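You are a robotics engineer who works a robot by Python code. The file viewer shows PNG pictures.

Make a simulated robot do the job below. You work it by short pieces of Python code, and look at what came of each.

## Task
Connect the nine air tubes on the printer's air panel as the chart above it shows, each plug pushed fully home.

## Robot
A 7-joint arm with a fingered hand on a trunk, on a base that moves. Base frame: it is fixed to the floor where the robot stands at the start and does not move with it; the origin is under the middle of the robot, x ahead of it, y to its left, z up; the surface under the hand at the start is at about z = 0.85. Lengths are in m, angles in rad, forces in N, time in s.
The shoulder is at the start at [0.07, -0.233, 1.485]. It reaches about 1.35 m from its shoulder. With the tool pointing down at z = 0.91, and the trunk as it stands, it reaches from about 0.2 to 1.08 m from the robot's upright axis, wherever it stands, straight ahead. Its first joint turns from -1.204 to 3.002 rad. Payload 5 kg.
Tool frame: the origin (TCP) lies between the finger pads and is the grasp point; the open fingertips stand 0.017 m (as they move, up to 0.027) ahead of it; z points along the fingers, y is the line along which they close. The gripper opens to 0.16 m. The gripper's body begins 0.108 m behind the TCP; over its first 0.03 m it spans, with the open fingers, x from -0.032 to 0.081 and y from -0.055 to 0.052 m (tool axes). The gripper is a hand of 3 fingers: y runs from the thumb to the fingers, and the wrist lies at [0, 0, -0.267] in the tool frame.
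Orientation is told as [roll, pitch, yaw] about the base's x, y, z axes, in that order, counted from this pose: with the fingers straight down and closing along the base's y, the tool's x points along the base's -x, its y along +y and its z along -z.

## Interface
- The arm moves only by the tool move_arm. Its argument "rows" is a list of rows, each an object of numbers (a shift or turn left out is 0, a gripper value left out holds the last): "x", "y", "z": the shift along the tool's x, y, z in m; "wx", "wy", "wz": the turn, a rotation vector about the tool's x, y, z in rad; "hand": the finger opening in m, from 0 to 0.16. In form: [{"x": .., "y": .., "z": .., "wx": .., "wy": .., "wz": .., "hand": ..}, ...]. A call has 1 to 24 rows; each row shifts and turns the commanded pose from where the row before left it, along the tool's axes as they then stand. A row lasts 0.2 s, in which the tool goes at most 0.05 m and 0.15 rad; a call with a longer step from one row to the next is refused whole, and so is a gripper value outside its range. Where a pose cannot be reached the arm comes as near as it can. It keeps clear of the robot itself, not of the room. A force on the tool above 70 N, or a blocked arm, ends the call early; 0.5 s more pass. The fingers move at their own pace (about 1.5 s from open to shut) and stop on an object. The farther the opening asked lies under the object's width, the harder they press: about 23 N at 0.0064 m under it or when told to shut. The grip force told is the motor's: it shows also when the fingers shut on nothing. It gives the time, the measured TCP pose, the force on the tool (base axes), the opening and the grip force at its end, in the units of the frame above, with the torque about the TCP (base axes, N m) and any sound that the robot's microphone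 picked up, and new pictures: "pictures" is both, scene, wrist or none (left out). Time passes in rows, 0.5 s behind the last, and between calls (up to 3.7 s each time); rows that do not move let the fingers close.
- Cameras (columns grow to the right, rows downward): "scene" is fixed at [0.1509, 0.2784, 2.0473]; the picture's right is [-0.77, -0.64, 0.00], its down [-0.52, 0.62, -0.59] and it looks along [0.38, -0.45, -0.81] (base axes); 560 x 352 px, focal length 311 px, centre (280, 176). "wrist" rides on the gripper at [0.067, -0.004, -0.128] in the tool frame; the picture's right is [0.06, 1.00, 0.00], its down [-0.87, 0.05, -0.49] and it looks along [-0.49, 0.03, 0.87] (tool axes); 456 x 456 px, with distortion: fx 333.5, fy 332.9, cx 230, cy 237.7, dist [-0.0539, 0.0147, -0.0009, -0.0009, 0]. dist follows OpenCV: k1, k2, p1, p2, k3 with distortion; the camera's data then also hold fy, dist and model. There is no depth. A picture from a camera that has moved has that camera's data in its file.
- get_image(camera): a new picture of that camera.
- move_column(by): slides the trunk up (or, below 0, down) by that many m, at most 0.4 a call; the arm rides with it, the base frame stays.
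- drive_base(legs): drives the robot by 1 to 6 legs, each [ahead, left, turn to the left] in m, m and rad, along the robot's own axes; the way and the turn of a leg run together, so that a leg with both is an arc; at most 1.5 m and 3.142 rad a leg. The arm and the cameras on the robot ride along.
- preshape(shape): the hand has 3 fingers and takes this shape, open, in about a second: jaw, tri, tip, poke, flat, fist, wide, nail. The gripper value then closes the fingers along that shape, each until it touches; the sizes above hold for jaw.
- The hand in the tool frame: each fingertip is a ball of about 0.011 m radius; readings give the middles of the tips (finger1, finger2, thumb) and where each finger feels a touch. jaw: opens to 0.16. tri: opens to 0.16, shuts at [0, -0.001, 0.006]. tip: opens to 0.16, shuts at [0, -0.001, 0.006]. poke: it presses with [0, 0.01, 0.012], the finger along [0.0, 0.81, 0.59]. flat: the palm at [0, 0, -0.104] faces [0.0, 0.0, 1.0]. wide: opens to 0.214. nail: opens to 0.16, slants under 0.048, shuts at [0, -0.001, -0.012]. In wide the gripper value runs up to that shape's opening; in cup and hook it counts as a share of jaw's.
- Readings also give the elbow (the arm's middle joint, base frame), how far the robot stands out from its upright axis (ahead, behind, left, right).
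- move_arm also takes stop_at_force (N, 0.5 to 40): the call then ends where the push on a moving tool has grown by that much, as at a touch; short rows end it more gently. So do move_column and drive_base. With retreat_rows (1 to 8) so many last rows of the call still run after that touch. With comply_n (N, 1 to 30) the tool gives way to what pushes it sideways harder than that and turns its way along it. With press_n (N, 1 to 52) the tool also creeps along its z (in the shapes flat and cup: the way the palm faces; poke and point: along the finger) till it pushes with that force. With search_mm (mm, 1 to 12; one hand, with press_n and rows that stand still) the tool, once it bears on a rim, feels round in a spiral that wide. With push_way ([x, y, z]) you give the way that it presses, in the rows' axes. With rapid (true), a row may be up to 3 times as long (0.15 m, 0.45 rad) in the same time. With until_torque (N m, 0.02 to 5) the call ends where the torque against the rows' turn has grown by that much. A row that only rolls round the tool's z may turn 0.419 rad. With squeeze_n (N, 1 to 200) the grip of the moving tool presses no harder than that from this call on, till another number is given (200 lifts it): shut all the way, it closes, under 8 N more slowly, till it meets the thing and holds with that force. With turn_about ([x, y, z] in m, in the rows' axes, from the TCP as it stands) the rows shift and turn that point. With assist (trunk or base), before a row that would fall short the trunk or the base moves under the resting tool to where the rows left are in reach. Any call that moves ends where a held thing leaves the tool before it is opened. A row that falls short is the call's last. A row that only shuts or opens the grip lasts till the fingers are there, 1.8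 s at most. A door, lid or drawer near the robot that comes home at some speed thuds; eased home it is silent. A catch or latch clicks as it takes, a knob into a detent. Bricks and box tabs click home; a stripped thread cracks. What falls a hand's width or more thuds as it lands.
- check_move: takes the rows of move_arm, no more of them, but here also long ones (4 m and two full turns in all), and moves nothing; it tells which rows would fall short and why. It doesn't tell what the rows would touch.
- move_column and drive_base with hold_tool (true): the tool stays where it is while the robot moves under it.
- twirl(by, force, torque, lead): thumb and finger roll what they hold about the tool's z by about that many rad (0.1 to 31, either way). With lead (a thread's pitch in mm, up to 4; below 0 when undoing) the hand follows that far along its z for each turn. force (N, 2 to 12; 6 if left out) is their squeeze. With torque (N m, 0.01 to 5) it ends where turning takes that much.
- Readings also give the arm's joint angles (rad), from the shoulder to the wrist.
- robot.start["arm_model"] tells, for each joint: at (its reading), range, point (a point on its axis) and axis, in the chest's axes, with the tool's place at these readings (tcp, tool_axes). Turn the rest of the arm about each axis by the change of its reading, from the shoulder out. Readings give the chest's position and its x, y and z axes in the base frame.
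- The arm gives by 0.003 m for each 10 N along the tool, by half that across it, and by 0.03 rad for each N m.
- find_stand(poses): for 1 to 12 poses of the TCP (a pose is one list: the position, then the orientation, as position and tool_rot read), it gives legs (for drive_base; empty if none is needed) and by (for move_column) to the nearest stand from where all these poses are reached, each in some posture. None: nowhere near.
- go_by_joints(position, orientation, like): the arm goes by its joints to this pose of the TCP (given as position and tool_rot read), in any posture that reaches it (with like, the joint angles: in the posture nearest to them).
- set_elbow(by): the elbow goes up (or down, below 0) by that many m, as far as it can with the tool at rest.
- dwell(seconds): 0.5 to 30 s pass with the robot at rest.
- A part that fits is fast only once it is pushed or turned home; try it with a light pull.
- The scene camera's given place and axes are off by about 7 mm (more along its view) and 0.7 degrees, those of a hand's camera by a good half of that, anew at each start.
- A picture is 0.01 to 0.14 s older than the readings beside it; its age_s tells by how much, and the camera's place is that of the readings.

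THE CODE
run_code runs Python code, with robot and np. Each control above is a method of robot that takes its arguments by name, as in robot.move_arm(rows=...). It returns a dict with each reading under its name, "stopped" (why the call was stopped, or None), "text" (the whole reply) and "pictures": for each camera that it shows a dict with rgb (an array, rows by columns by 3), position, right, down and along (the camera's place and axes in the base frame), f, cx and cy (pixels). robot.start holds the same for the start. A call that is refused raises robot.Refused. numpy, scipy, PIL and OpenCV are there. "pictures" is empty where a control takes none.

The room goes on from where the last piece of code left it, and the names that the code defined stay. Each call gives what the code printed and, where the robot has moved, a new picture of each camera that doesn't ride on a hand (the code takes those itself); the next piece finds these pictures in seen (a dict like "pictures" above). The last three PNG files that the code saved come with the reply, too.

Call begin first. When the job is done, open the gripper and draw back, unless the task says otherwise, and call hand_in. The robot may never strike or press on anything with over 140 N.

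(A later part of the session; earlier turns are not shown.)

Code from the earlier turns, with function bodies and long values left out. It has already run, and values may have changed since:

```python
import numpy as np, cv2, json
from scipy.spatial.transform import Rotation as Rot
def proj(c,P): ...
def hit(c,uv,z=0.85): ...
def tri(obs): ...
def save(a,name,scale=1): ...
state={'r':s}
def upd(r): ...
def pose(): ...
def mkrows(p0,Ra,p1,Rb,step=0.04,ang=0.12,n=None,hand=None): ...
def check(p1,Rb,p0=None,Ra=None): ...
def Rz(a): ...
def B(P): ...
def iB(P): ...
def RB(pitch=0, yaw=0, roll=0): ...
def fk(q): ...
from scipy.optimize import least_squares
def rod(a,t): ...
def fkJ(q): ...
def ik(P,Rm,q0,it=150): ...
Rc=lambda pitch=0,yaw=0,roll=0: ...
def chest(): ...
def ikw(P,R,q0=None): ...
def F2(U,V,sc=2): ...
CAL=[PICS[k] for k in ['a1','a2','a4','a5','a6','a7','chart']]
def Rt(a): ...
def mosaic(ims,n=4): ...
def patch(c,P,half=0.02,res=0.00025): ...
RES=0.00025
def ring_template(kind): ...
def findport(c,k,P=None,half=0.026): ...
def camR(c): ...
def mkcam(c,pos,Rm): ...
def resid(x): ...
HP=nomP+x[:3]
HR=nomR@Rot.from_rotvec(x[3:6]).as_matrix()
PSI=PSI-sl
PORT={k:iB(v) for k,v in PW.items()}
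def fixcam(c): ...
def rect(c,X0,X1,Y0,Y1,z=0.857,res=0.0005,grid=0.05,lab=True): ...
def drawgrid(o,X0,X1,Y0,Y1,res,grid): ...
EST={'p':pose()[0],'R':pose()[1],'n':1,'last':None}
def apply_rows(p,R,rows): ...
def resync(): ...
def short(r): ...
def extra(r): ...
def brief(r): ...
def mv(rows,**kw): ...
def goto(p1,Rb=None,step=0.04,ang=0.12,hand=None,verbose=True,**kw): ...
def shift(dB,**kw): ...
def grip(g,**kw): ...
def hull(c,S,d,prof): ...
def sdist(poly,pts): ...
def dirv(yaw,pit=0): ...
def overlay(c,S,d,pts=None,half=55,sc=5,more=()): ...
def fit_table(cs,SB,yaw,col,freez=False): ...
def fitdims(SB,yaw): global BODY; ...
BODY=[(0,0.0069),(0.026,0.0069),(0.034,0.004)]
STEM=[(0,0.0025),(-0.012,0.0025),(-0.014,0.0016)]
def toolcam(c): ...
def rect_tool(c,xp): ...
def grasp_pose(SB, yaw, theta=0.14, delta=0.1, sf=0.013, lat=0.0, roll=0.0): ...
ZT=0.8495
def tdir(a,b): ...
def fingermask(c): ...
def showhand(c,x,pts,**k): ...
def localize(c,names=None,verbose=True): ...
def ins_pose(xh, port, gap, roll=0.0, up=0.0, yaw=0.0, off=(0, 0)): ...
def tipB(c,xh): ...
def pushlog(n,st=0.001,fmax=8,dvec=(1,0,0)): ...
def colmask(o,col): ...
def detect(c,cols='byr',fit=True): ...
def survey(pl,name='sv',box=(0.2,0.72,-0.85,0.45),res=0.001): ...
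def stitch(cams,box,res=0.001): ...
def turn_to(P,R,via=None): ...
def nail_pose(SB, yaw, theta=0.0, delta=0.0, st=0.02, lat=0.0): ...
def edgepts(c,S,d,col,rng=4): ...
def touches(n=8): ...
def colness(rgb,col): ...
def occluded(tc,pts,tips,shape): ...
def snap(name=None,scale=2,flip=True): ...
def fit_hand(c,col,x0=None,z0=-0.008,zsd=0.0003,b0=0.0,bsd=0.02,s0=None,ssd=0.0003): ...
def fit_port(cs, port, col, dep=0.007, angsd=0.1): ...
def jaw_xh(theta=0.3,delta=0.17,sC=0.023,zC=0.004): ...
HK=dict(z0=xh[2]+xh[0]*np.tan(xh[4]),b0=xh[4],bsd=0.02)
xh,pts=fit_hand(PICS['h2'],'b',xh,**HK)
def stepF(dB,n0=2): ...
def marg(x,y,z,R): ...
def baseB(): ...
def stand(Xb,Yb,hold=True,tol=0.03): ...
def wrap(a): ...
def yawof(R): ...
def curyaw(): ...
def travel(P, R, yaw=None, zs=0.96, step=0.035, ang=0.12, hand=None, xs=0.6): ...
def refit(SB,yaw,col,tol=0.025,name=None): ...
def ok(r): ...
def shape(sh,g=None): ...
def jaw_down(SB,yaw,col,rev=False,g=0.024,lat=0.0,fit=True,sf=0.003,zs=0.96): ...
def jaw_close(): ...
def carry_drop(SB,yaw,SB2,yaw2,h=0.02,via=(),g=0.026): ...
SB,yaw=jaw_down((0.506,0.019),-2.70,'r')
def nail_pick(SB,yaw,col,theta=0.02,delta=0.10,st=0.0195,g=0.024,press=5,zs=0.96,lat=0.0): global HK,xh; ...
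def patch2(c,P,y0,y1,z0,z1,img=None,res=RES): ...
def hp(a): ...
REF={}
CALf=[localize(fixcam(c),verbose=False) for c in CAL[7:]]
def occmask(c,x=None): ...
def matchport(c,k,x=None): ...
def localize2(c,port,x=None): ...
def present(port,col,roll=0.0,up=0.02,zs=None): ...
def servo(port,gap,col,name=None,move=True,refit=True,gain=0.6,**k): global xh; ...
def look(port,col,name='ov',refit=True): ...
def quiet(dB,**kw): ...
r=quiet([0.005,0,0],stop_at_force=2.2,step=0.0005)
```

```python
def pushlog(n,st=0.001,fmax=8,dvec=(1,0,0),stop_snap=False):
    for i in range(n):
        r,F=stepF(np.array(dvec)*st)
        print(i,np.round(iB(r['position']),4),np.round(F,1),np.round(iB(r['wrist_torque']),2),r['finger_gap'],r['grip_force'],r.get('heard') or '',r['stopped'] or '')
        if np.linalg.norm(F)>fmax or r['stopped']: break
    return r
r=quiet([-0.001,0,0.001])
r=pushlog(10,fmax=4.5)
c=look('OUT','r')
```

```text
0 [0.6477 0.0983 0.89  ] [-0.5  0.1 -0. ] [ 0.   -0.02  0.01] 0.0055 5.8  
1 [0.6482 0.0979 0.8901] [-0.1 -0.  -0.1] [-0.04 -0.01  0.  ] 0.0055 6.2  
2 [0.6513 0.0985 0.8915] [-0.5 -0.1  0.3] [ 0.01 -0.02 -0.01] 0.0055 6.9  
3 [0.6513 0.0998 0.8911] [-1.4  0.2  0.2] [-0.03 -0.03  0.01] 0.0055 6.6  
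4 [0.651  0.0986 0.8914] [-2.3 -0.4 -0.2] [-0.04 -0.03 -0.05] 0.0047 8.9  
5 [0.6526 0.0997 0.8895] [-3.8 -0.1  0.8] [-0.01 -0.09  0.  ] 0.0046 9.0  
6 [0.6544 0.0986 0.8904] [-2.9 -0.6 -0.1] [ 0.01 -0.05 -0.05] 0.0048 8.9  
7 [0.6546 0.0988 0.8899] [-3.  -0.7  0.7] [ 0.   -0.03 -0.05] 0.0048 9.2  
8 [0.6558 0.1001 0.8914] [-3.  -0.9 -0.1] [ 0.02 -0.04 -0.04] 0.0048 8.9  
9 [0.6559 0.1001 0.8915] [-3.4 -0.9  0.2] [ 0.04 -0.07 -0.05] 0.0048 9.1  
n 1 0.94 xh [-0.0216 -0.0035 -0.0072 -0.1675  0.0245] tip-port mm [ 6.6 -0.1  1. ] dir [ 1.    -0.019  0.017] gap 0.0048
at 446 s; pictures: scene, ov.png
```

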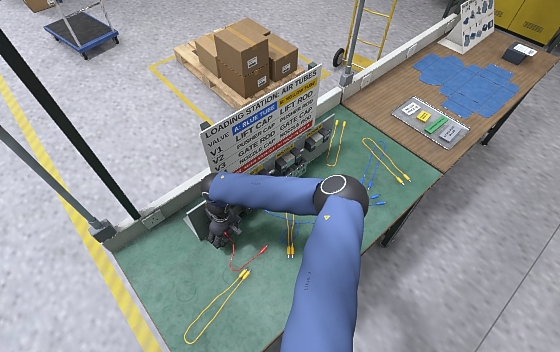

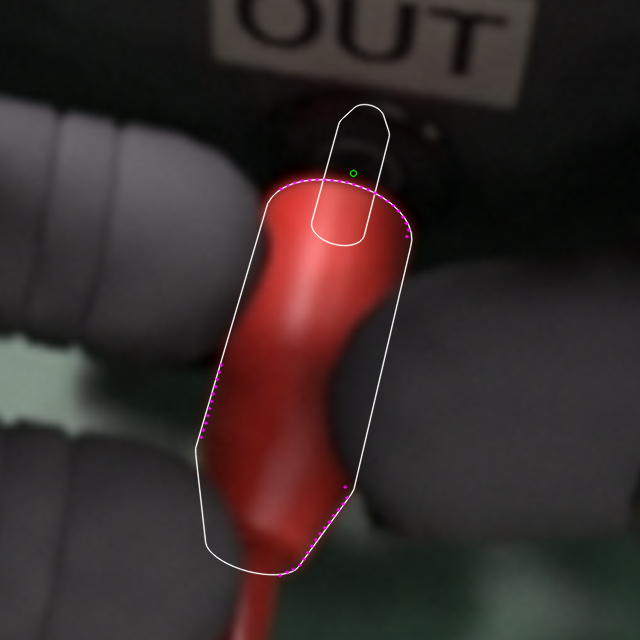

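```python
def nail_xh(theta=0.28,delta=0.16,sC=0.0235,zC=-0.013):
    d=tdir(-delta,theta); S=np.array([0,-0.002,zC])+sC*d; return np.r_[S,-delta,theta]
def regrip(port,col,roll=0.0,g=0.026,dep0=0.007,theta=0.28,opened=False):
    global xh,HK
    if not opened:
        r=mv([{'hand':g},{},{}])
        r=quiet([-0.003,0,0])
    x2=nail_xh(theta)
    p,R=ins_pose(x2,port,-dep0+0.002,roll=roll); r=goto(p-0.004*R[:,2],R,step=0.004,ang=0.04,stop_at_force=4,verbose=False)
    c=snap(); c=localize2(c,port,None if False else x2); xx,S,d,ov=fit_port([c],port,col,dep=dep0,angsd=0.04); print('sits',c['nloc'],c['msc'],np.round(xx,4)); save(ov[0],'ov2.png')
    EST['p']=EST['p']+0.6*(c['tool'][0]-EST['p'])
    dep=float(np.clip(xx[0],0.003,0.014))
    p,R=ins_pose(x2,port,-dep,roll=roll,up=0.015); r=goto(p,R,step=0.002,ang=0.04,stop_at_force=4,verbose=False)
    r=mv([{'hand':0.0}]+[{}]*4,squeeze_n=8); r=mv([{}]*4,squeeze_n=30); print('regrip',brief(r))
    xh=x2; HK=dict(z0=-0.013,zsd=0.0005,b0=theta,bsd=0.02)
    return dep
def pushhome(dep,fstop=17,nmax=18):
    snapd=False; n=0; x0=iB(state['r']['position'])[0]; hist=[]
    F=iB(state['r'].get('mean force',state['r']['force']))
    for i in range(nmax):
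        lat=np.clip(F[1:]*0.00015,-0.0005,0.0005)
        r,F=stepF([0.001,lat[0],lat[1]],n0=1); n+=1; h=r.get('heard'); hist.append('%.1f%s'%(-F[0],'*'+h if h else ''))
        if h and 'snap' in h: snapd=True
        if (snapd and -F[0]>fstop) or -F[0]>24 or r['stopped']: break
    print('push',' '.join(hist),'| moved %.1f mm'%((iB(r['position'])[0]-x0)*1000),np.round(F,1),np.round(iB(r['wrist_torque']),2),r.get('touch'))
    for i in range(8):
        if F[0]>-2.5: break
        r,F=stepF([max(F[0]/4000,-0.003)-0.0003,0,0],n0=1)
    return snapd
dep=regrip('OUT','r')
c=snap('h2')
print(pushhome(dep))
```

```text
sits 1 0.94 [ 0.0075 -0.0277  0.0424  0.0001  0.0001]
regrip B [0.6586 0.102  0.8845] F [-0.1 -0.6  0.6] T [-0.02 -0.04  0.02] gap 0.0033 grip 22.8 stop None {'mean force': [-0.43, 0.42, 0.64], 'touch': [[0.0114, 0.0036, -0.0162], [-0.014, 0.0035, -0.0108], [-0.0018, -0.0097, -0.0145]]}
push 2.4 4.3 5.6 7.1 8.9 9.3 11.1 9.5 8.6 9.8*snap 13.0 16.1 19.2 | moved 6.3 mm [-19.2   0.9   0.2] [-0.03 -0.25  0.14] [[0.0106, 0.003, -0.0171], [-0.0168, 0.003, -0.0067], [-0.0025, -0.0095, -0.0151]]
True
at 466 s; pictures: scene, ov2.png, h2.png
```

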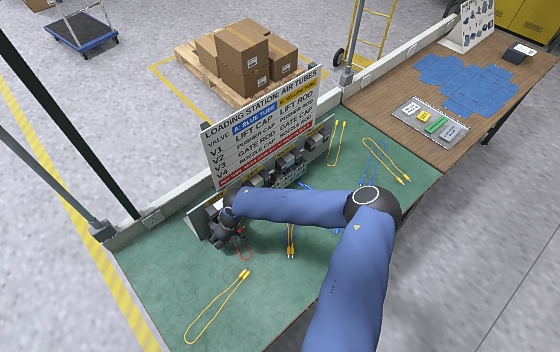

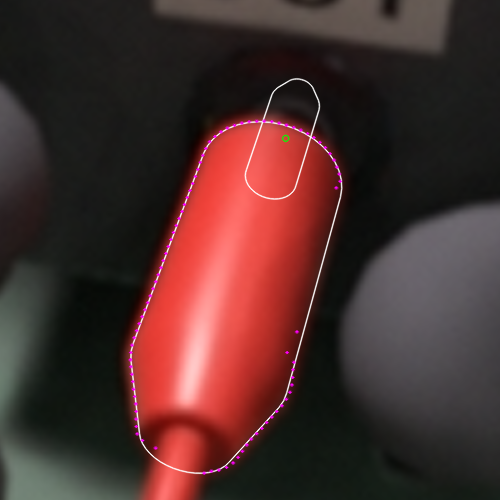

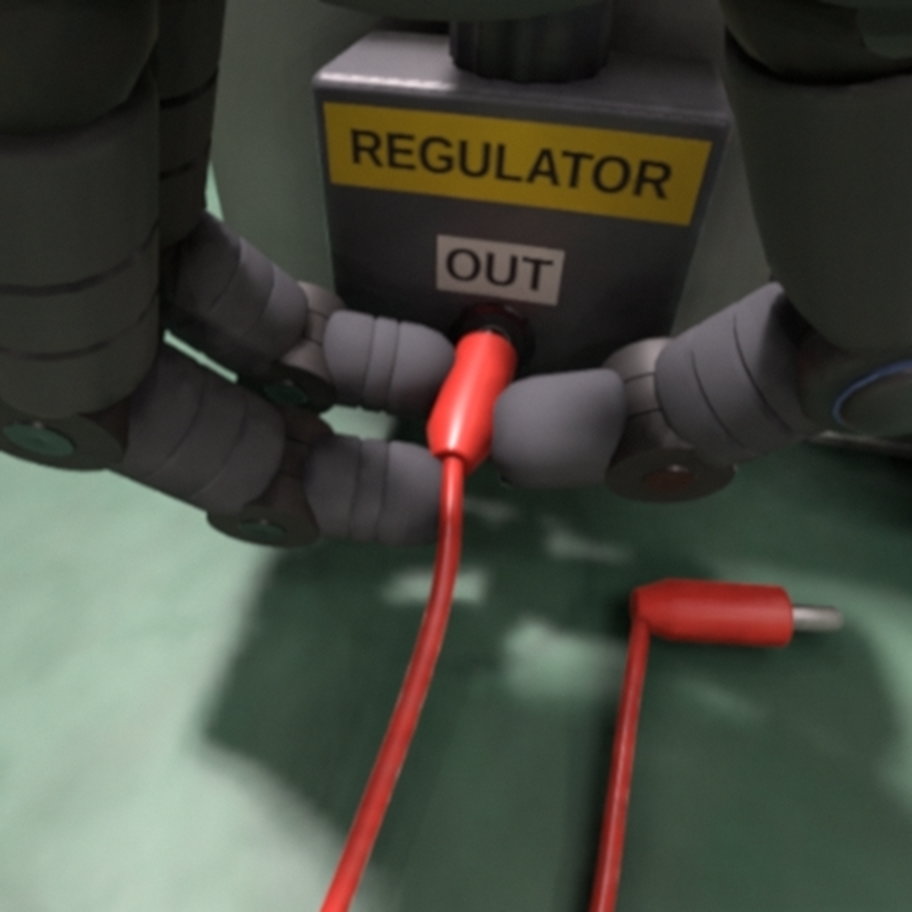

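```python
DONE={'V1A':0.0141}
def release(port,col,g=0.028):
    r=mv([{'hand':g},{},{}]); resync()
    r=goto(EST['p']-EST['R'][:,2]*0.03+B([-0.004,0,0]),step=0.008,verbose=False)
    c=localize2(snap(),port); xx,S,d,ov=fit_port([c],port,col,dep=0.0135,angsd=0.02); print(port,'depth',c['nloc'],np.round(xx,4)); DONE[port]=round(float(xx[0]),4)
    save(ov[0],'ov2.png')
    r=goto(EST['p']-EST['R'][:,2]*0.03+B([-0.03,0,0]),step=0.02,verbose=False)
release('OUT','r')
def overview(P,box,res=0.0005,name='t'):
    ok(travel(B(P),RB(0),yaw=0,zs=P[2])); shape('jaw'); grip(0.16); c=snap()
    for d in detect(c): print(d)
    save(rect(c,*box,z=0.854,res=res),name+'.png'); return c
c=overview([0.50,0.02,1.0],(0.38,0.70,-0.25,0.25))
```

```text
OUT depth 1 [ 0.014  -0.0338 -0.0013  0.0001  0.0001]
('r', array([0.6565, 0.0231]), -1.415, 0.67)
at 473 s; pictures: scene, ov2.png, t.png
```

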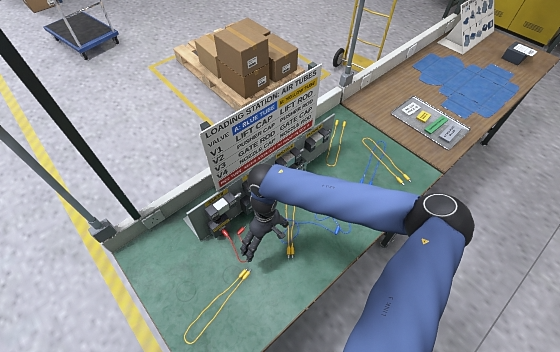

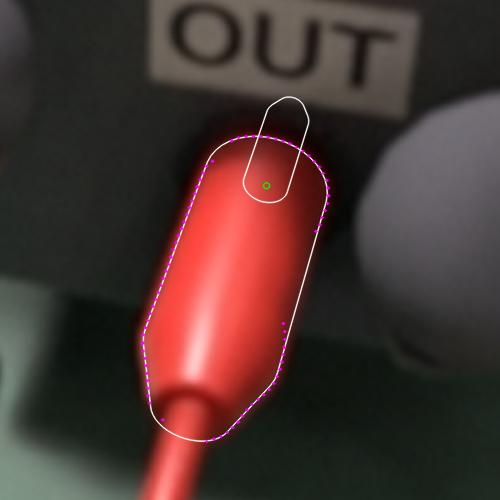

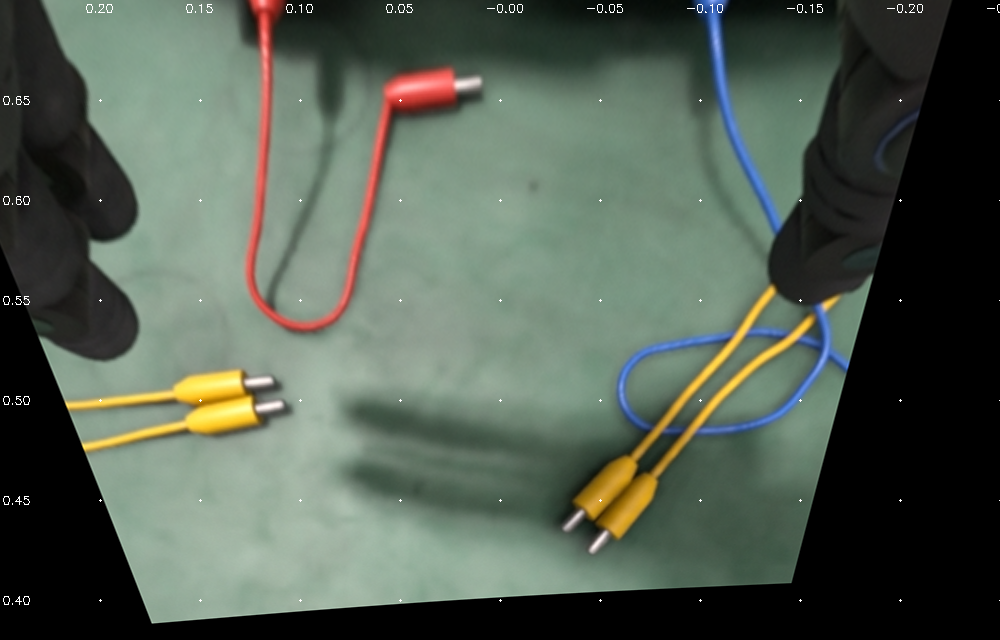

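```python
def tube_pinch(P,yaw,sh='jaw',g=0.016,zs=0.96):
    shape(sh,g); z=0.8685 if sh=='jaw' else 0.8475
    R=RB(0,yaw); p=B([P[0],P[1],z])+R@np.array([0,0.001,0])
    ok(travel(p+[0,0,0.03],R,yaw=yaw,zs=zs))
    r=goto(p+[0,0,0.005],R,step=0.005,stop_at_force=4,verbose=False)
    r=mv([{}]*8,press_n=3); print('down',brief(r))
    r=mv([{'hand':0.0}]+[{}]*5,squeeze_n=5,press_n=3); print('shut',brief(r),r['fingertips'])
    r=shift([0,0,0.002],verbose=False); print('up',brief(r))
tube_pinch((0.595,0.067),-0.17)
c=snap('g1')
r=shift([-0.02,-0.005,0],step=0.005)
c=snap('g2')
```

```text
down B [0.5958 0.0659 0.8691] F [-0.9 -0.3  1.3] T [ 0.02 -0.04 -0.02] gap 0.0163 grip 0.0 stop None {'mean force': [-0.05, -0.05, 0.8]}
shut B [0.5957 0.0663 0.8692] F [-0.2  0.1  1.5] T [ 0.03 -0.01  0.01] gap 0.0 grip 4.8 stop None {'mean force': [-0.21, 0.23, 3.26]} [[0.0154, 0.0034, 0.006], [-0.0156, 0.0043, 0.0071], [0.0001, -0.0065, 0.0049]]
up B [0.5949 0.0667 0.8702] F [-0.3 -0.  -0.6] T [0.02 0.02 0.03] gap 0.0 grip 5.8 stop None {}
B [0.5754 0.0624 0.8712] F [ 0.4 -0.1 -0.4] T [-0.02  0.01 -0.01] gap 0.0 grip 5.1 stop None {}
at 486 s; pictures: scene, g1.png, g2.png
```

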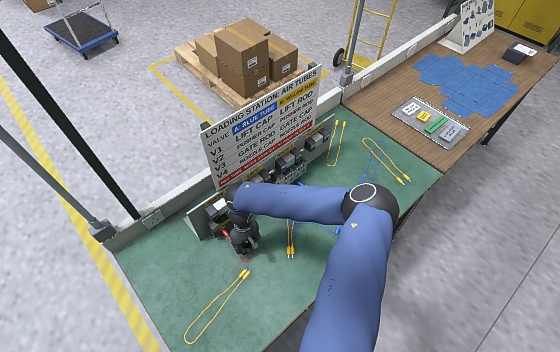

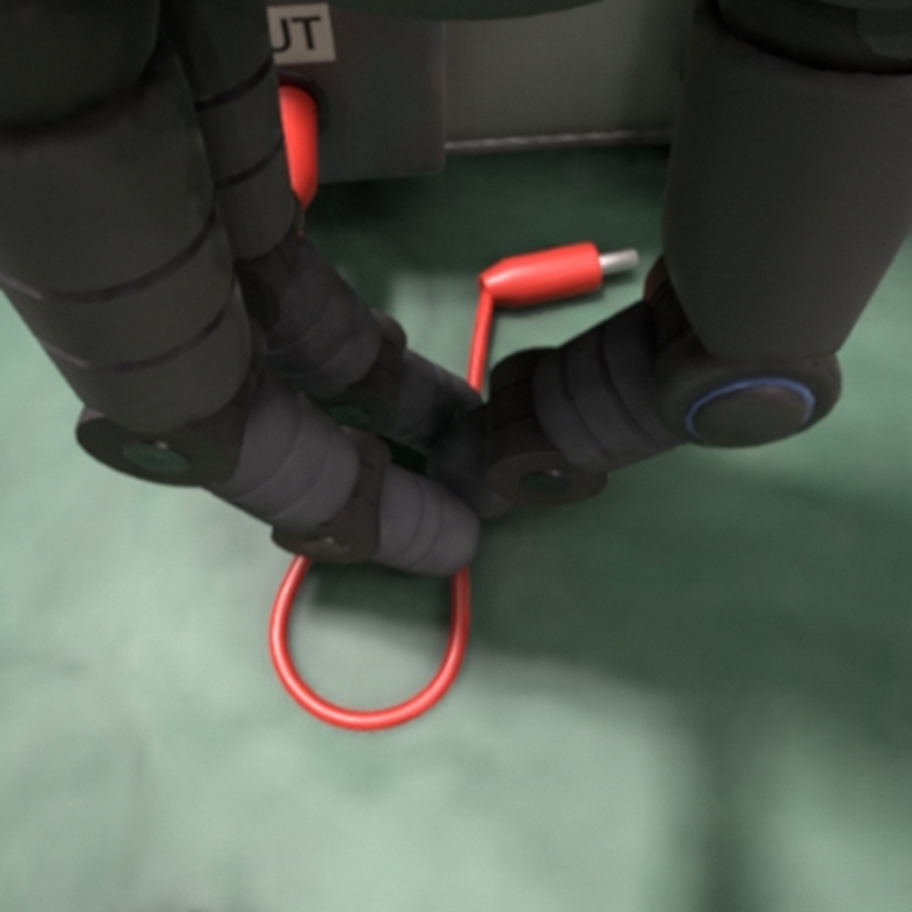

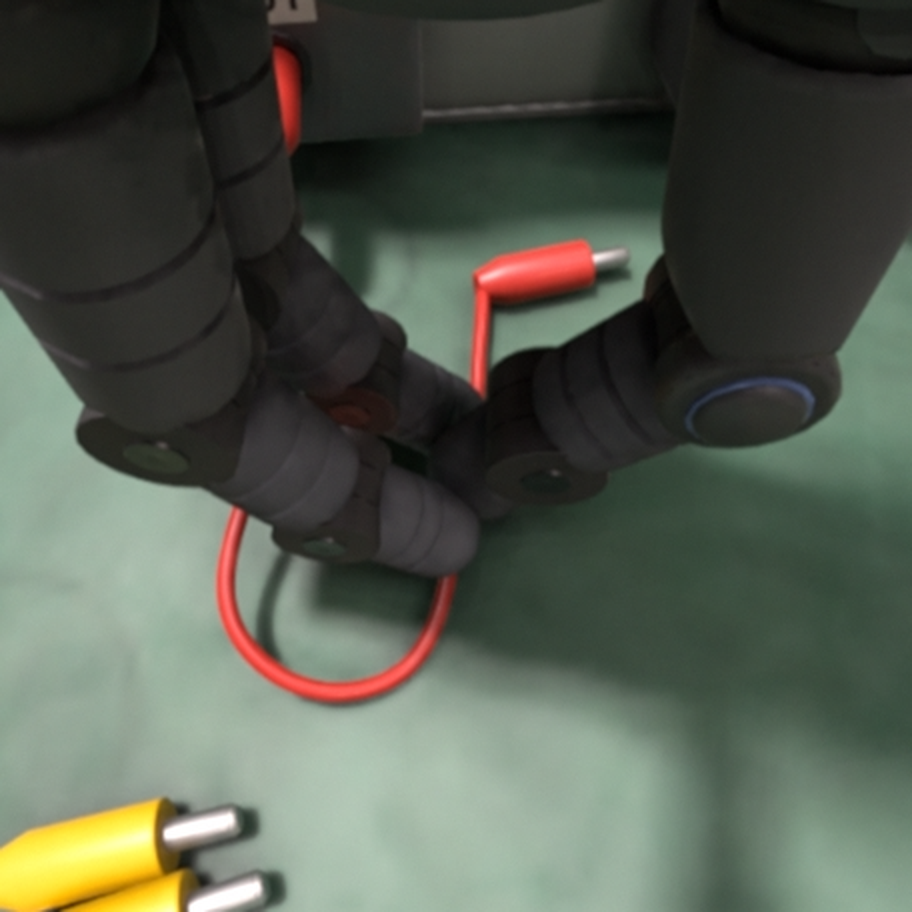

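```python
r=shift([-0.05,-0.025,0],step=0.008)
r=grip(0.024); r=shift([0,0,0.08],step=0.02)
c=snap('g1'); ds=detect(c,'r'); print(ds)
```

```text
B [0.5256 0.0358 0.8711] F [1.2 0.5 1.1] T [-0.02 -0.04 -0.01] gap 0.0 grip 5.1 stop None {}
B [0.5236 0.0362 0.9485] F [-0.3  0.3 -0.6] T [ 0.01 -0.02  0.  ] gap 0.0232 grip 0.0 stop None {}
[('r', array([ 0.6444, -0.008 ]), -1.173, 0.4)]
at 493 s; pictures: scene, g1.png
```

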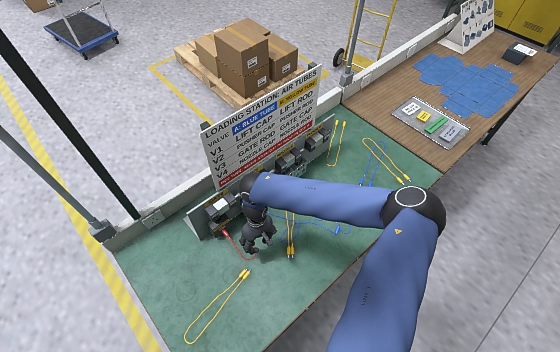

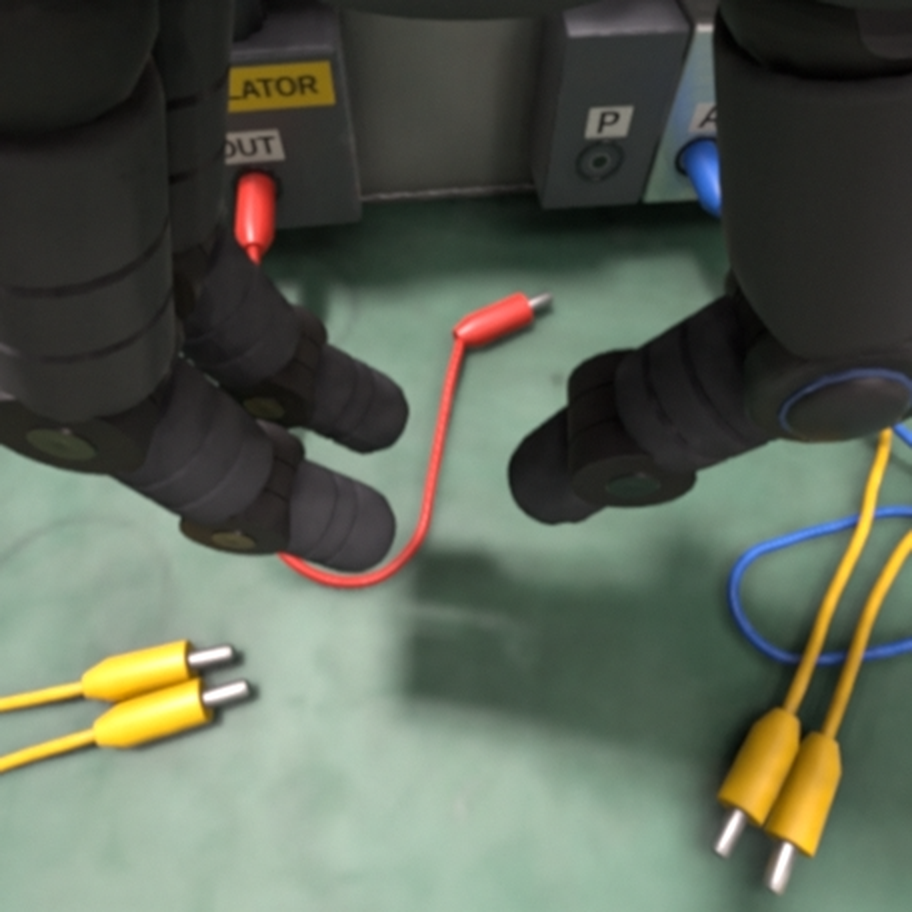

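```python
save(rect(c,0.48,0.70,-0.1,0.15,z=0.853,res=0.0005,grid=0.01),'t.png')
def tubeat(c,P,col,rad=0.015):
    res=0.0005; o=rect(c,P[0]-rad,P[0]+rad,P[1]-rad,P[1]+rad,z=0.852,res=res,grid=0); rr,cc=np.nonzero(colmask(o,col))
    Q=np.stack([P[0]+rad-rr*res,P[1]+rad-cc*res],1); Q=Q[np.linalg.norm(Q-P,axis=1)<rad]; m=Q.mean(0); u=np.linalg.svd(Q-m,full_matrices=False)[2][0]
    if u[0]<0: u=-u
    return m,np.arctan2(u[1],u[0])
m,ya=tubeat(c,np.array([0.59,0.03]),'r'); print(m,ya)
tube_pinch(m,ya,'nail')
ims=[snap()['rgb'][::-1,::-1]]
for i in range(2):
    r=shift([-0.03,-0.01,0],step=0.008); ims.append(snap()['rgb'][::-1,::-1])
save(np.hstack(ims),'g2.png',1.1)
```

```text
[0.59100523 0.03346548] -0.2596273242258832
down B [0.5929 0.0339 0.8478] F [0.1 0.3 4.3] T [ 0.01 -0.04  0.  ] gap 0.0156 grip 0.0 stop None {'mean force': [-0.11, 0.38, 1.88], 'touch': [[0.0153, 0.0181, -0.0008], [-0.015, 0.0169, -0.0011], [0.001, -0.0199, -0.0005]]}
shut B [0.5929 0.0336 0.8479] F [ 1.5 -0.3  4.9] T [ 0.02  0.   -0.04] gap 0.0001 grip 4.8 stop None {'mean force': [0.11, 0.18, 3.56], 'touch': [[0.0146, 0.0053, -0.0012], [-0.0152, 0.0054, -0.0007], [0.0006, -0.0098, -0.0004]]} [[0.0147, 0.0059, -0.0108], [-0.0149, 0.0059, -0.0121], [-0.0007, -0.0099, -0.0124]]
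up B [0.5923 0.0339 0.8497] F [ 0.2 -0.1 -0.1] T [ 0.01 -0.03 -0.02] gap 0.0001 grip 4.8 stop None {}
B [0.5625 0.0248 0.8505] F [ 0.1 -0.2  0.4] T [ 0.01  0.   -0.01] gap 0.0001 grip 4.8 stop None {}
B [0.533  0.0146 0.8497] F [0.8 0.3 0.1] T [-0.04 -0.02 -0.01] gap 0.0001 grip 4.6 stop None {}
at 509 s; pictures: scene, t.png, g2.png
```

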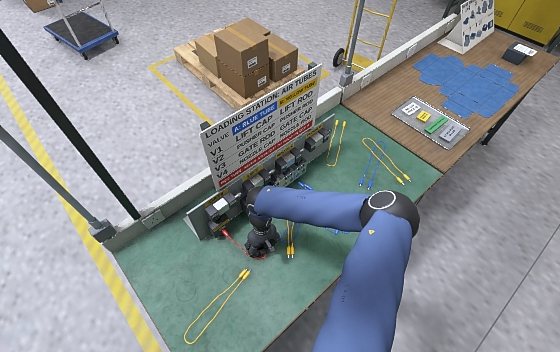

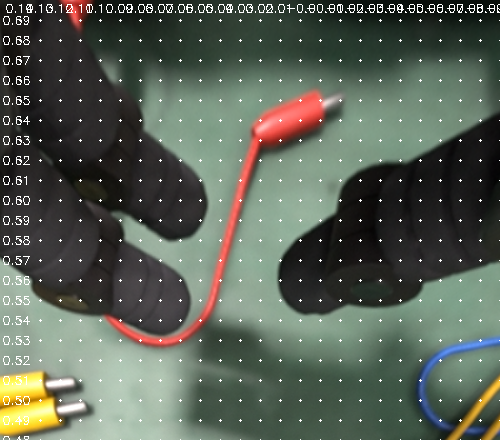

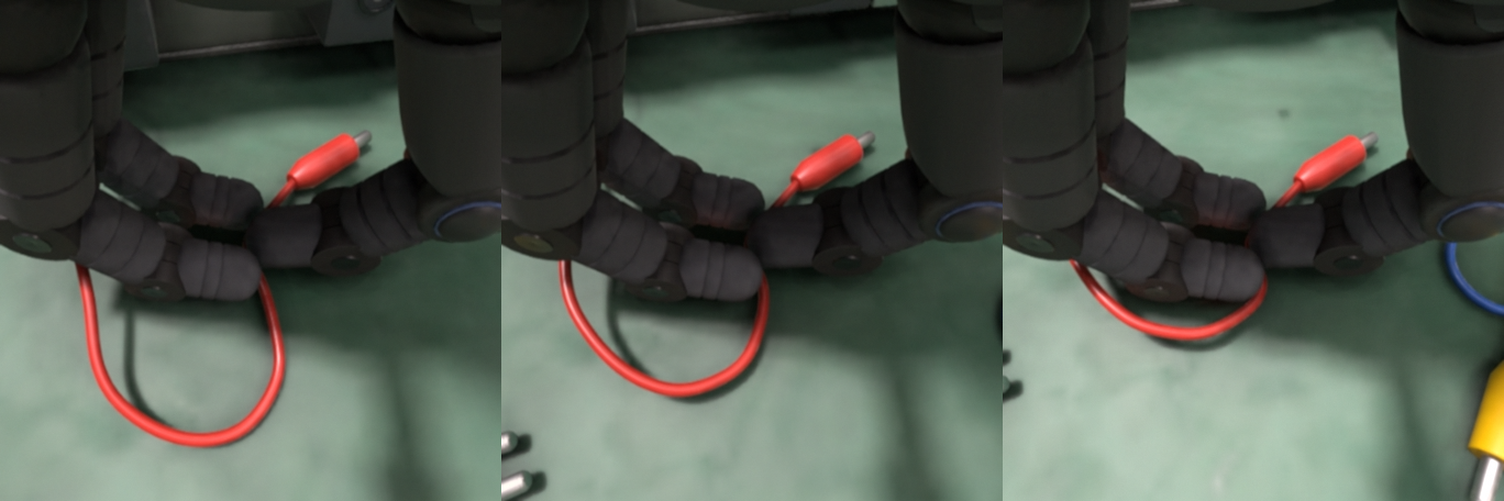

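```python
r=shift([-0.015,-0.01,0],step=0.008)
r=grip(0.024); r=shift([0,0,0.08],step=0.02)
c=snap('g1'); ds=detect(c,'r'); print(ds)
```

```text
B [0.5187 0.0069 0.8493] F [2.3 1.4 0.1] T [ 0.01  0.04 -0.15] gap 0.0001 grip 4.8 stop None {}
B [0.5184 0.0067 0.9304] F [ 0.3 -0.6 -0.2] T [0.02 0.02 0.01] gap 0.0226 grip 0.1 stop None {}
[('r', array([ 0.5925, -0.043 ]), -1.568, 0.41)]
at 513 s; pictures: scene, g1.png
```

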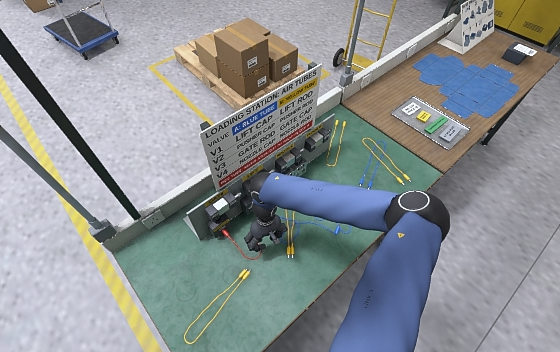

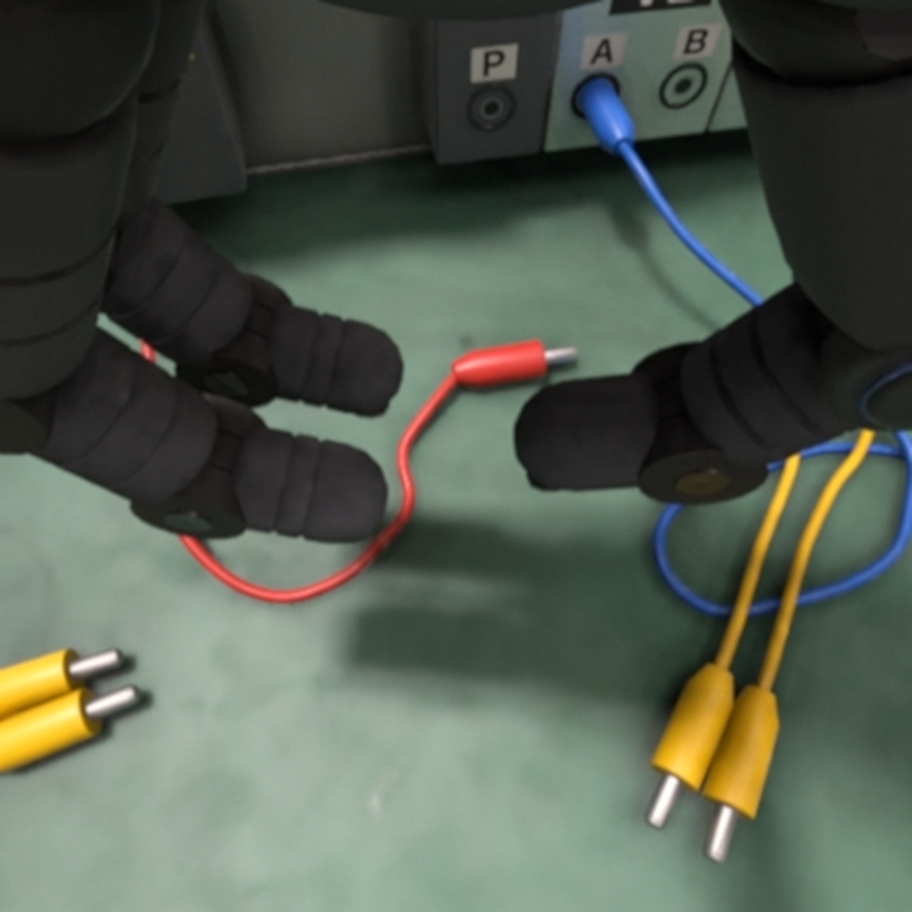

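```python
nail_pick((0.5925,-0.043),-1.568,'r')
def present(port,col,roll=0.0,up=0.02,zs=None,bias=0.0012,gap0=0.05):
    off=(-bias*np.sin(roll),bias*np.cos(roll)); k=dict(roll=roll,up=up,off=off)
    p,R=ins_pose(xh,port,gap0,**k)
    ok(travel(p,R,yaw=0.12,zs=zs or 0.93,step=0.02,ang=0.1))
    c,pts=servo(port,0.016,col,**k)
    c,pts=servo(port,0.005,col,**k)
    c,pts=servo(port,0.003,col,name='i1',**k)
    return k
K=present('P','r',roll=-0.35,zs=0.90)
```

```text
plug [ 0.5914 -0.0431  0.8565 -1.5622] err 0.37 n 93
plug [ 0.592  -0.0432  0.8565 -1.5691] err 0.22 n 114
down B [ 0.5927 -0.022   0.8495] F [1.4 0.7 5.1] T [ 0.06 -0.02 -0.01] gap 0.0244 grip 0.0 stop None {'mean force': [0.34, -0.03, 3.36], 'touch': [[0.019, 0.0182, -0.0016], None, [0.0006, -0.0242, -0.0011]]}
shut B [ 0.5934 -0.0227  0.848 ] F [-0.8  0.9  3.8] T [ 0.03  0.   -0.02] gap 0.0093 grip 4.9 stop None {'mean force': [0.18, -0.03, 4.33], 'touch': [[0.014, 0.0088, -0.0057], [-0.014, 0.0077, -0.0062], [-0.0011, -0.0101, -0.0085]]}
on bench [-0.0198 -0.0025 -0.0084 -0.1537  0.0268]
lift B [ 0.5914 -0.022   0.8617] F [ 0.5 -0.7 -0.2] T [ 0.05 -0.04  0.  ] gap 0.0093 grip 4.7 stop None {'touch': [[0.0129, 0.0042, -0.0102], [-0.014, 0.004, -0.0095], [-0.0004, -0.0068, -0.0098]]}
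lifted [-0.0199 -0.0026 -0.0081 -0.1508  0.0242]
n 1 0.94 xh [-0.0199 -0.0026 -0.0083 -0.1369  0.0252] tip-port mm [-49.8  -0.    1.1] dir [1.    0.015 0.012] gap 0.0092
n 1 0.93 xh [-0.0199 -0.0027 -0.0083 -0.14    0.0273] tip-port mm [-17.  -0.   1.] dir [ 1.    -0.006  0.021] gap 0.0092
n 1 0.89 xh [-0.0199 -0.0027 -0.0082 -0.142   0.0257] tip-port mm [-4.5  0.4  1.6] dir [ 1.    -0.007  0.022] gap 0.0092
at 534 s; pictures: scene, g1.png, ov.png, i1.png
```

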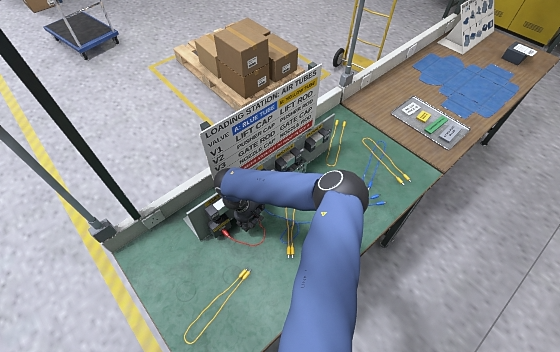

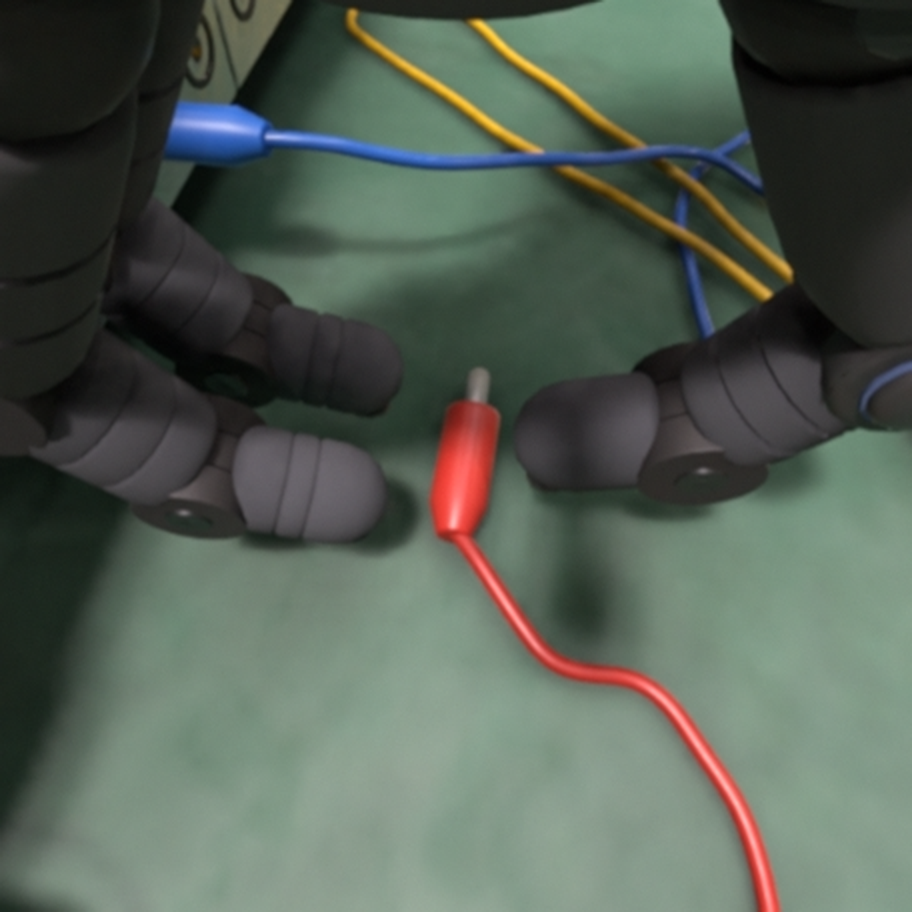

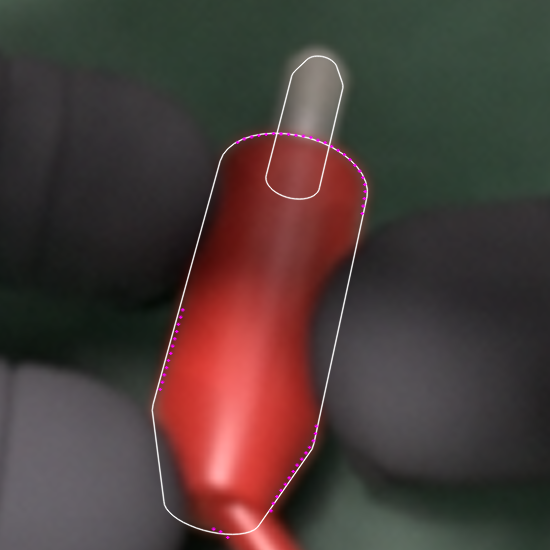

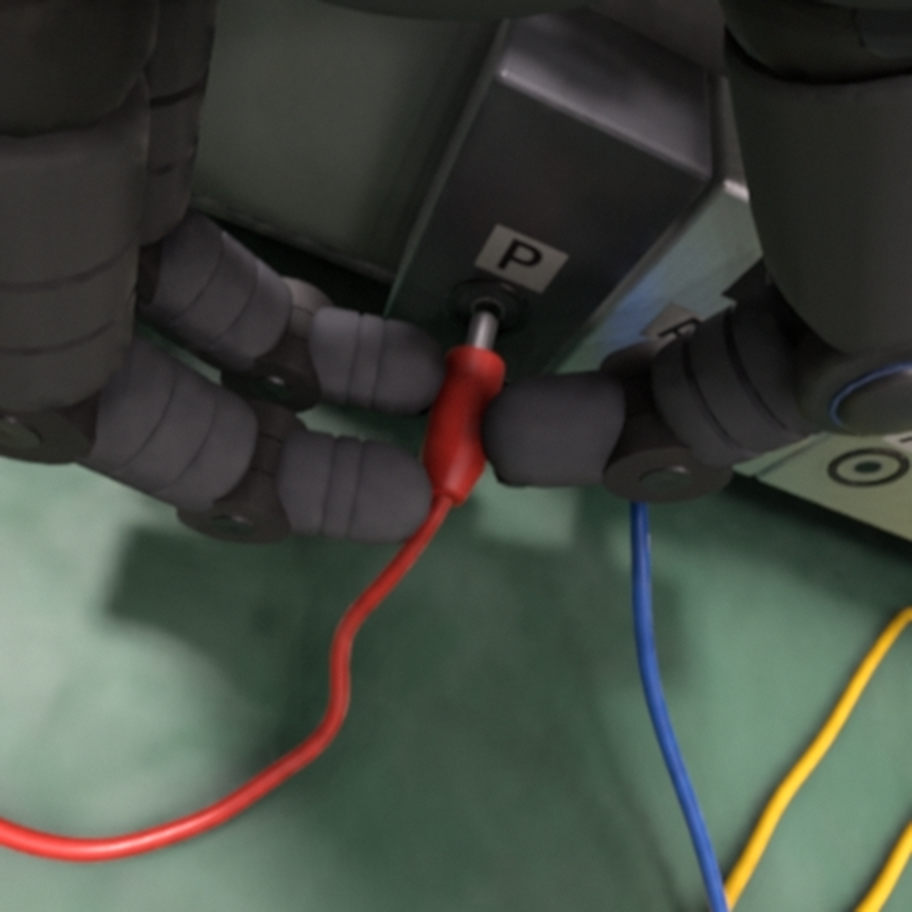

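```python
def depth_now(port):
    p,R=pose(); return (iB(p+R@(xh[:3]+0.014*tdir(xh[3],xh[4])))-PORT[port])[0]+0.0008
def stage1(port,col,target=0.007,sq=9):
    r=mv([{}]*2,squeeze_n=sq); hist=[]; ds=[]; d0=depth_now(port)
    for i in range(18):
        r,F=stepF([0.001,0,0],n0=1); d=depth_now(port); ds.append(d); T=iB(r['wrist_torque'])
        hist.append('%.1f:%.1f'%(d*1000,-F[0]))
        dm=np.mean(ds[-2:])+0.0004
        if r['stopped'] or dm>=target or (-F[0]>3.8 and dm<0.002) or np.linalg.norm(F)>6.5: break
    print('stage1',' '.join(hist),'| F',np.round(F,1),'T',np.round(T,2),r['finger_gap'],r['stopped'])
    c=look(port,col); return c['err'][0]+0.0008
dep=stage1('P','r'); print(dep)
```

```text
stage1 -1.6:-0.2 0.5:-0.0 2.3:0.7 2.0:0.7 2.2:1.2 3.1:1.8 3.9:2.9 4.9:4.0 5.5:6.0 7.6:6.7 | F [-6.7 -0.4  1.5] T [-0.   -0.06 -0.04] 0.0051 None
n 1 0.94 xh [-0.0198 -0.0033 -0.006  -0.1801  0.0175] tip-port mm [ 6.6 -0.7 -0.8] dir [ 0.999 -0.032  0.043] gap 0.0051
0.007358817079478252
at 542 s; pictures: scene, ov.png
```

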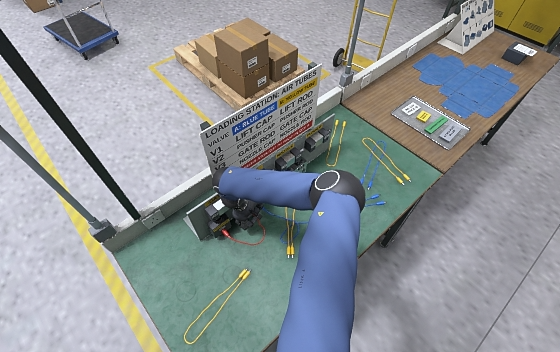

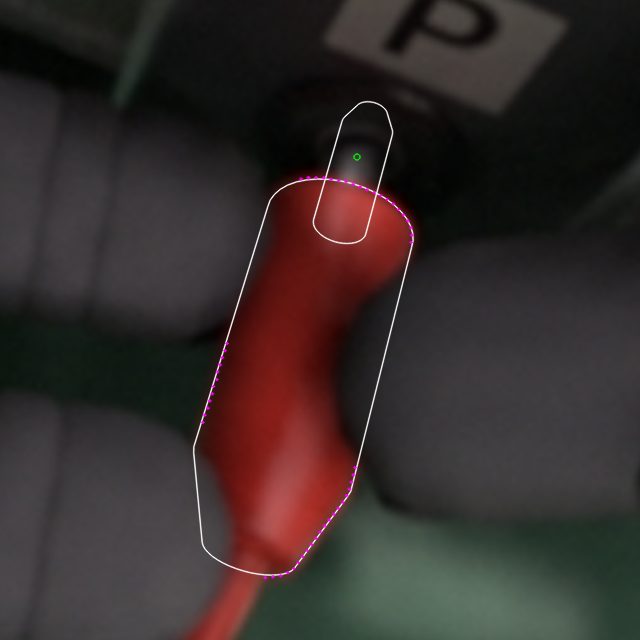

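```python
r,F=stepF([0,0,0.0007]); print(F)
r,F=stepF([0.001,0,0.0003]); print(F)
r,F=stepF([0.001,0,0.0]); print(F,brief(r))
c=look('P','r')
```

```text
[-4.79536715 -1.23468778  0.4       ]
[-5.91845101 -0.85629296  0.32      ]
[-7.74195507 -0.59584537  1.31      ] B [ 0.6592 -0.0443  0.8926] F [-7.8 -0.9  1.8] T [ 0.01 -0.25  0.07] gap 0.0052 grip 5.4 stop None {'mean force': [-7.75, 0.48, 1.31], 'touch': [[0.0128, 0.0058, -0.0086], [-0.014, 0.0043, -0.0078], [-0.0022, -0.006, -0.0092]]}
n 1 0.95 xh [-0.0197 -0.0031 -0.0042 -0.1704  0.0155] tip-port mm [ 8.2 -0.4 -0.6] dir [ 0.999 -0.02   0.046] gap 0.0052
at 545 s; pictures: scene, ov.png
```

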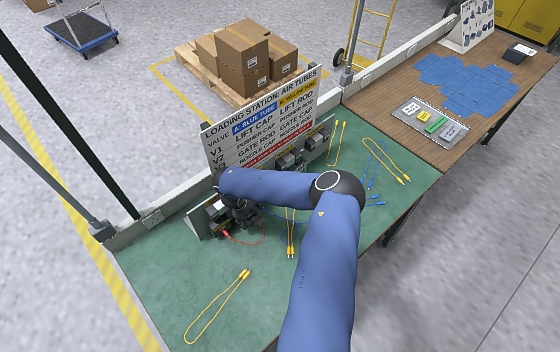

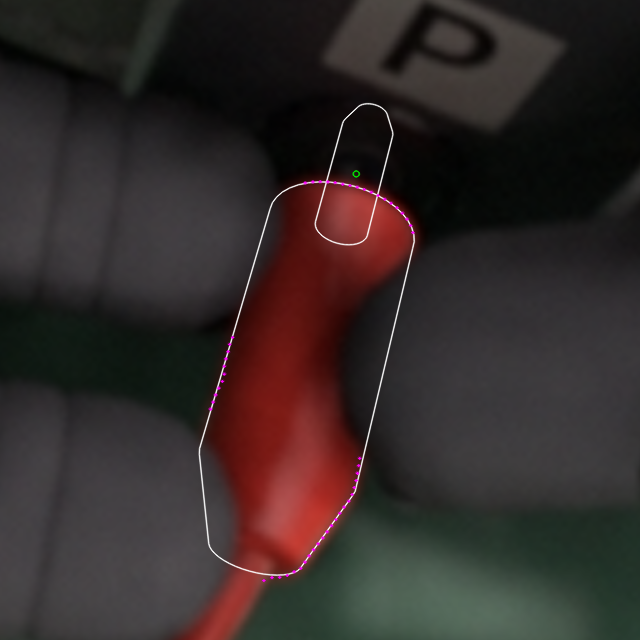

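```python
r,F=stepF([-0.0015,0,0])
dep=regrip('P','r',roll=-0.45)
c=snap('h2')
if pushhome(dep): release('P','r')
```

```text
sits 1 0.93 [ 0.0079 -0.0105  0.0495  0.     -0.0001]
regrip B [ 0.6588 -0.0458  0.8863] F [-0.3 -0.3  0.1] T [-0.01 -0.    0.03] gap 0.0021 grip 23.1 stop None {'mean force': [-0.1, 0.52, 0.25], 'touch': [[0.0122, 0.0006, -0.0138], [-0.0146, 0.0015, -0.0111], [-0.0006, -0.0099, -0.0136]]}
push 2.2 5.0 5.2 6.0 8.6 9.8 12.1 9.6 9.0*snap 10.2 12.6 15.3 18.7 | moved 6.2 mm [-18.7   0.5   0.8] [ 0.03 -0.2   0.08] [[0.0117, 0.0007, -0.0154], [-0.017, 0.002, -0.0076], [-0.0016, -0.0096, -0.0124]]
P depth 2 [ 0.0138 -0.0306 -0.0055  0.     -0.0001]
at 570 s; pictures: scene, h2.png, ov2.png
```

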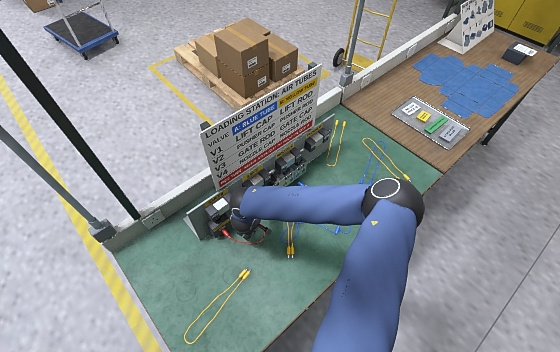

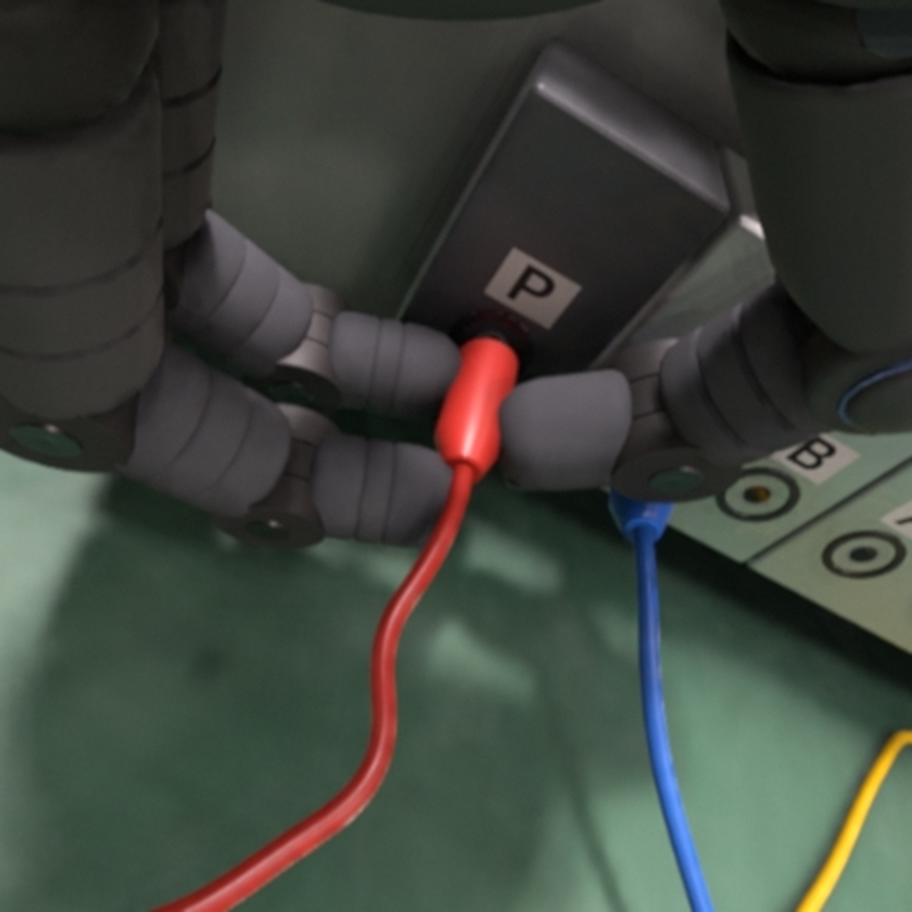

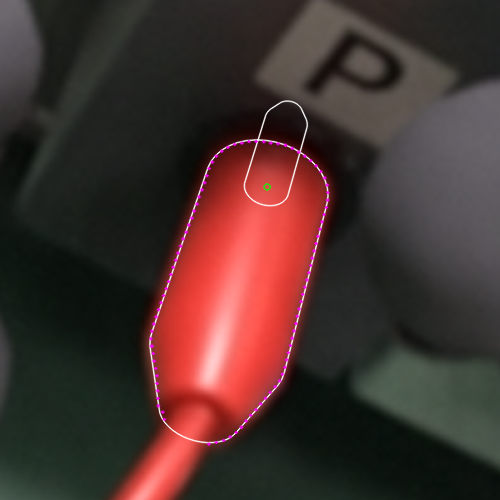

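```python
def survey(pl,box=(0.24,0.72,-0.85,0.45),res=0.001,name='sv'):
    cams=[]; found=[]
    for P in pl:
        ok(travel(B(P),RB(-0.1 if P[0]<0.5 else 0.0),yaw=0,zs=P[2],xs=0.56))
        if state['r']['shape']!='jaw': shape('jaw')
        if state['r']['finger_gap']<0.14: grip(0.16)
        c=snap(); cams.append(c)
        for d in detect(c):
            if d[1][0]>0.69 and d[1][1]>-0.56: continue
            m=[i for i,f in enumerate(found) if f[0]==d[0] and np.linalg.norm(f[1]-d[1])<0.012]
            if not m: found.append(d)
            elif d[3]<found[m[0]][3]: found[m[0]]=d
    for d in found: print(d[0],d[1].tolist(),d[2],d[3])
    save(stitch(cams,box,res),name+'.png'); return cams
cams=survey([(0.42,0.22,1.02),(0.40,0.0,1.02),(0.52,-0.1,1.02)])
stand(-0.08,0.33)
cams+=survey([(0.52,-0.3,1.02),(0.35,-0.22,1.02),(0.35,-0.45,1.02)])
save(stitch(cams,(0.24,0.72,-0.65,0.45)),'sv.png')
```

```text
base [-0.072  0.326] tool [ 0.525 -0.098  1.02 ] None [] [1.368, 1.173, -1.676, 2.037, -1.347, -0.208, 0.857]
b [0.3819, -0.2488] 1.993 0.55
y [0.6653, -0.2564] -1.262 0.63
b [0.4772, -0.5214] 1.977 0.5
b [0.44, -0.5369] 1.975 0.51
b [0.3844, -0.5291] -1.922 0.15
b [0.3436, -0.5186] -2.119 0.13
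y [0.6843, -0.5379] 2.17 0.83
at 591 s; pictures: scene, sv.png
```

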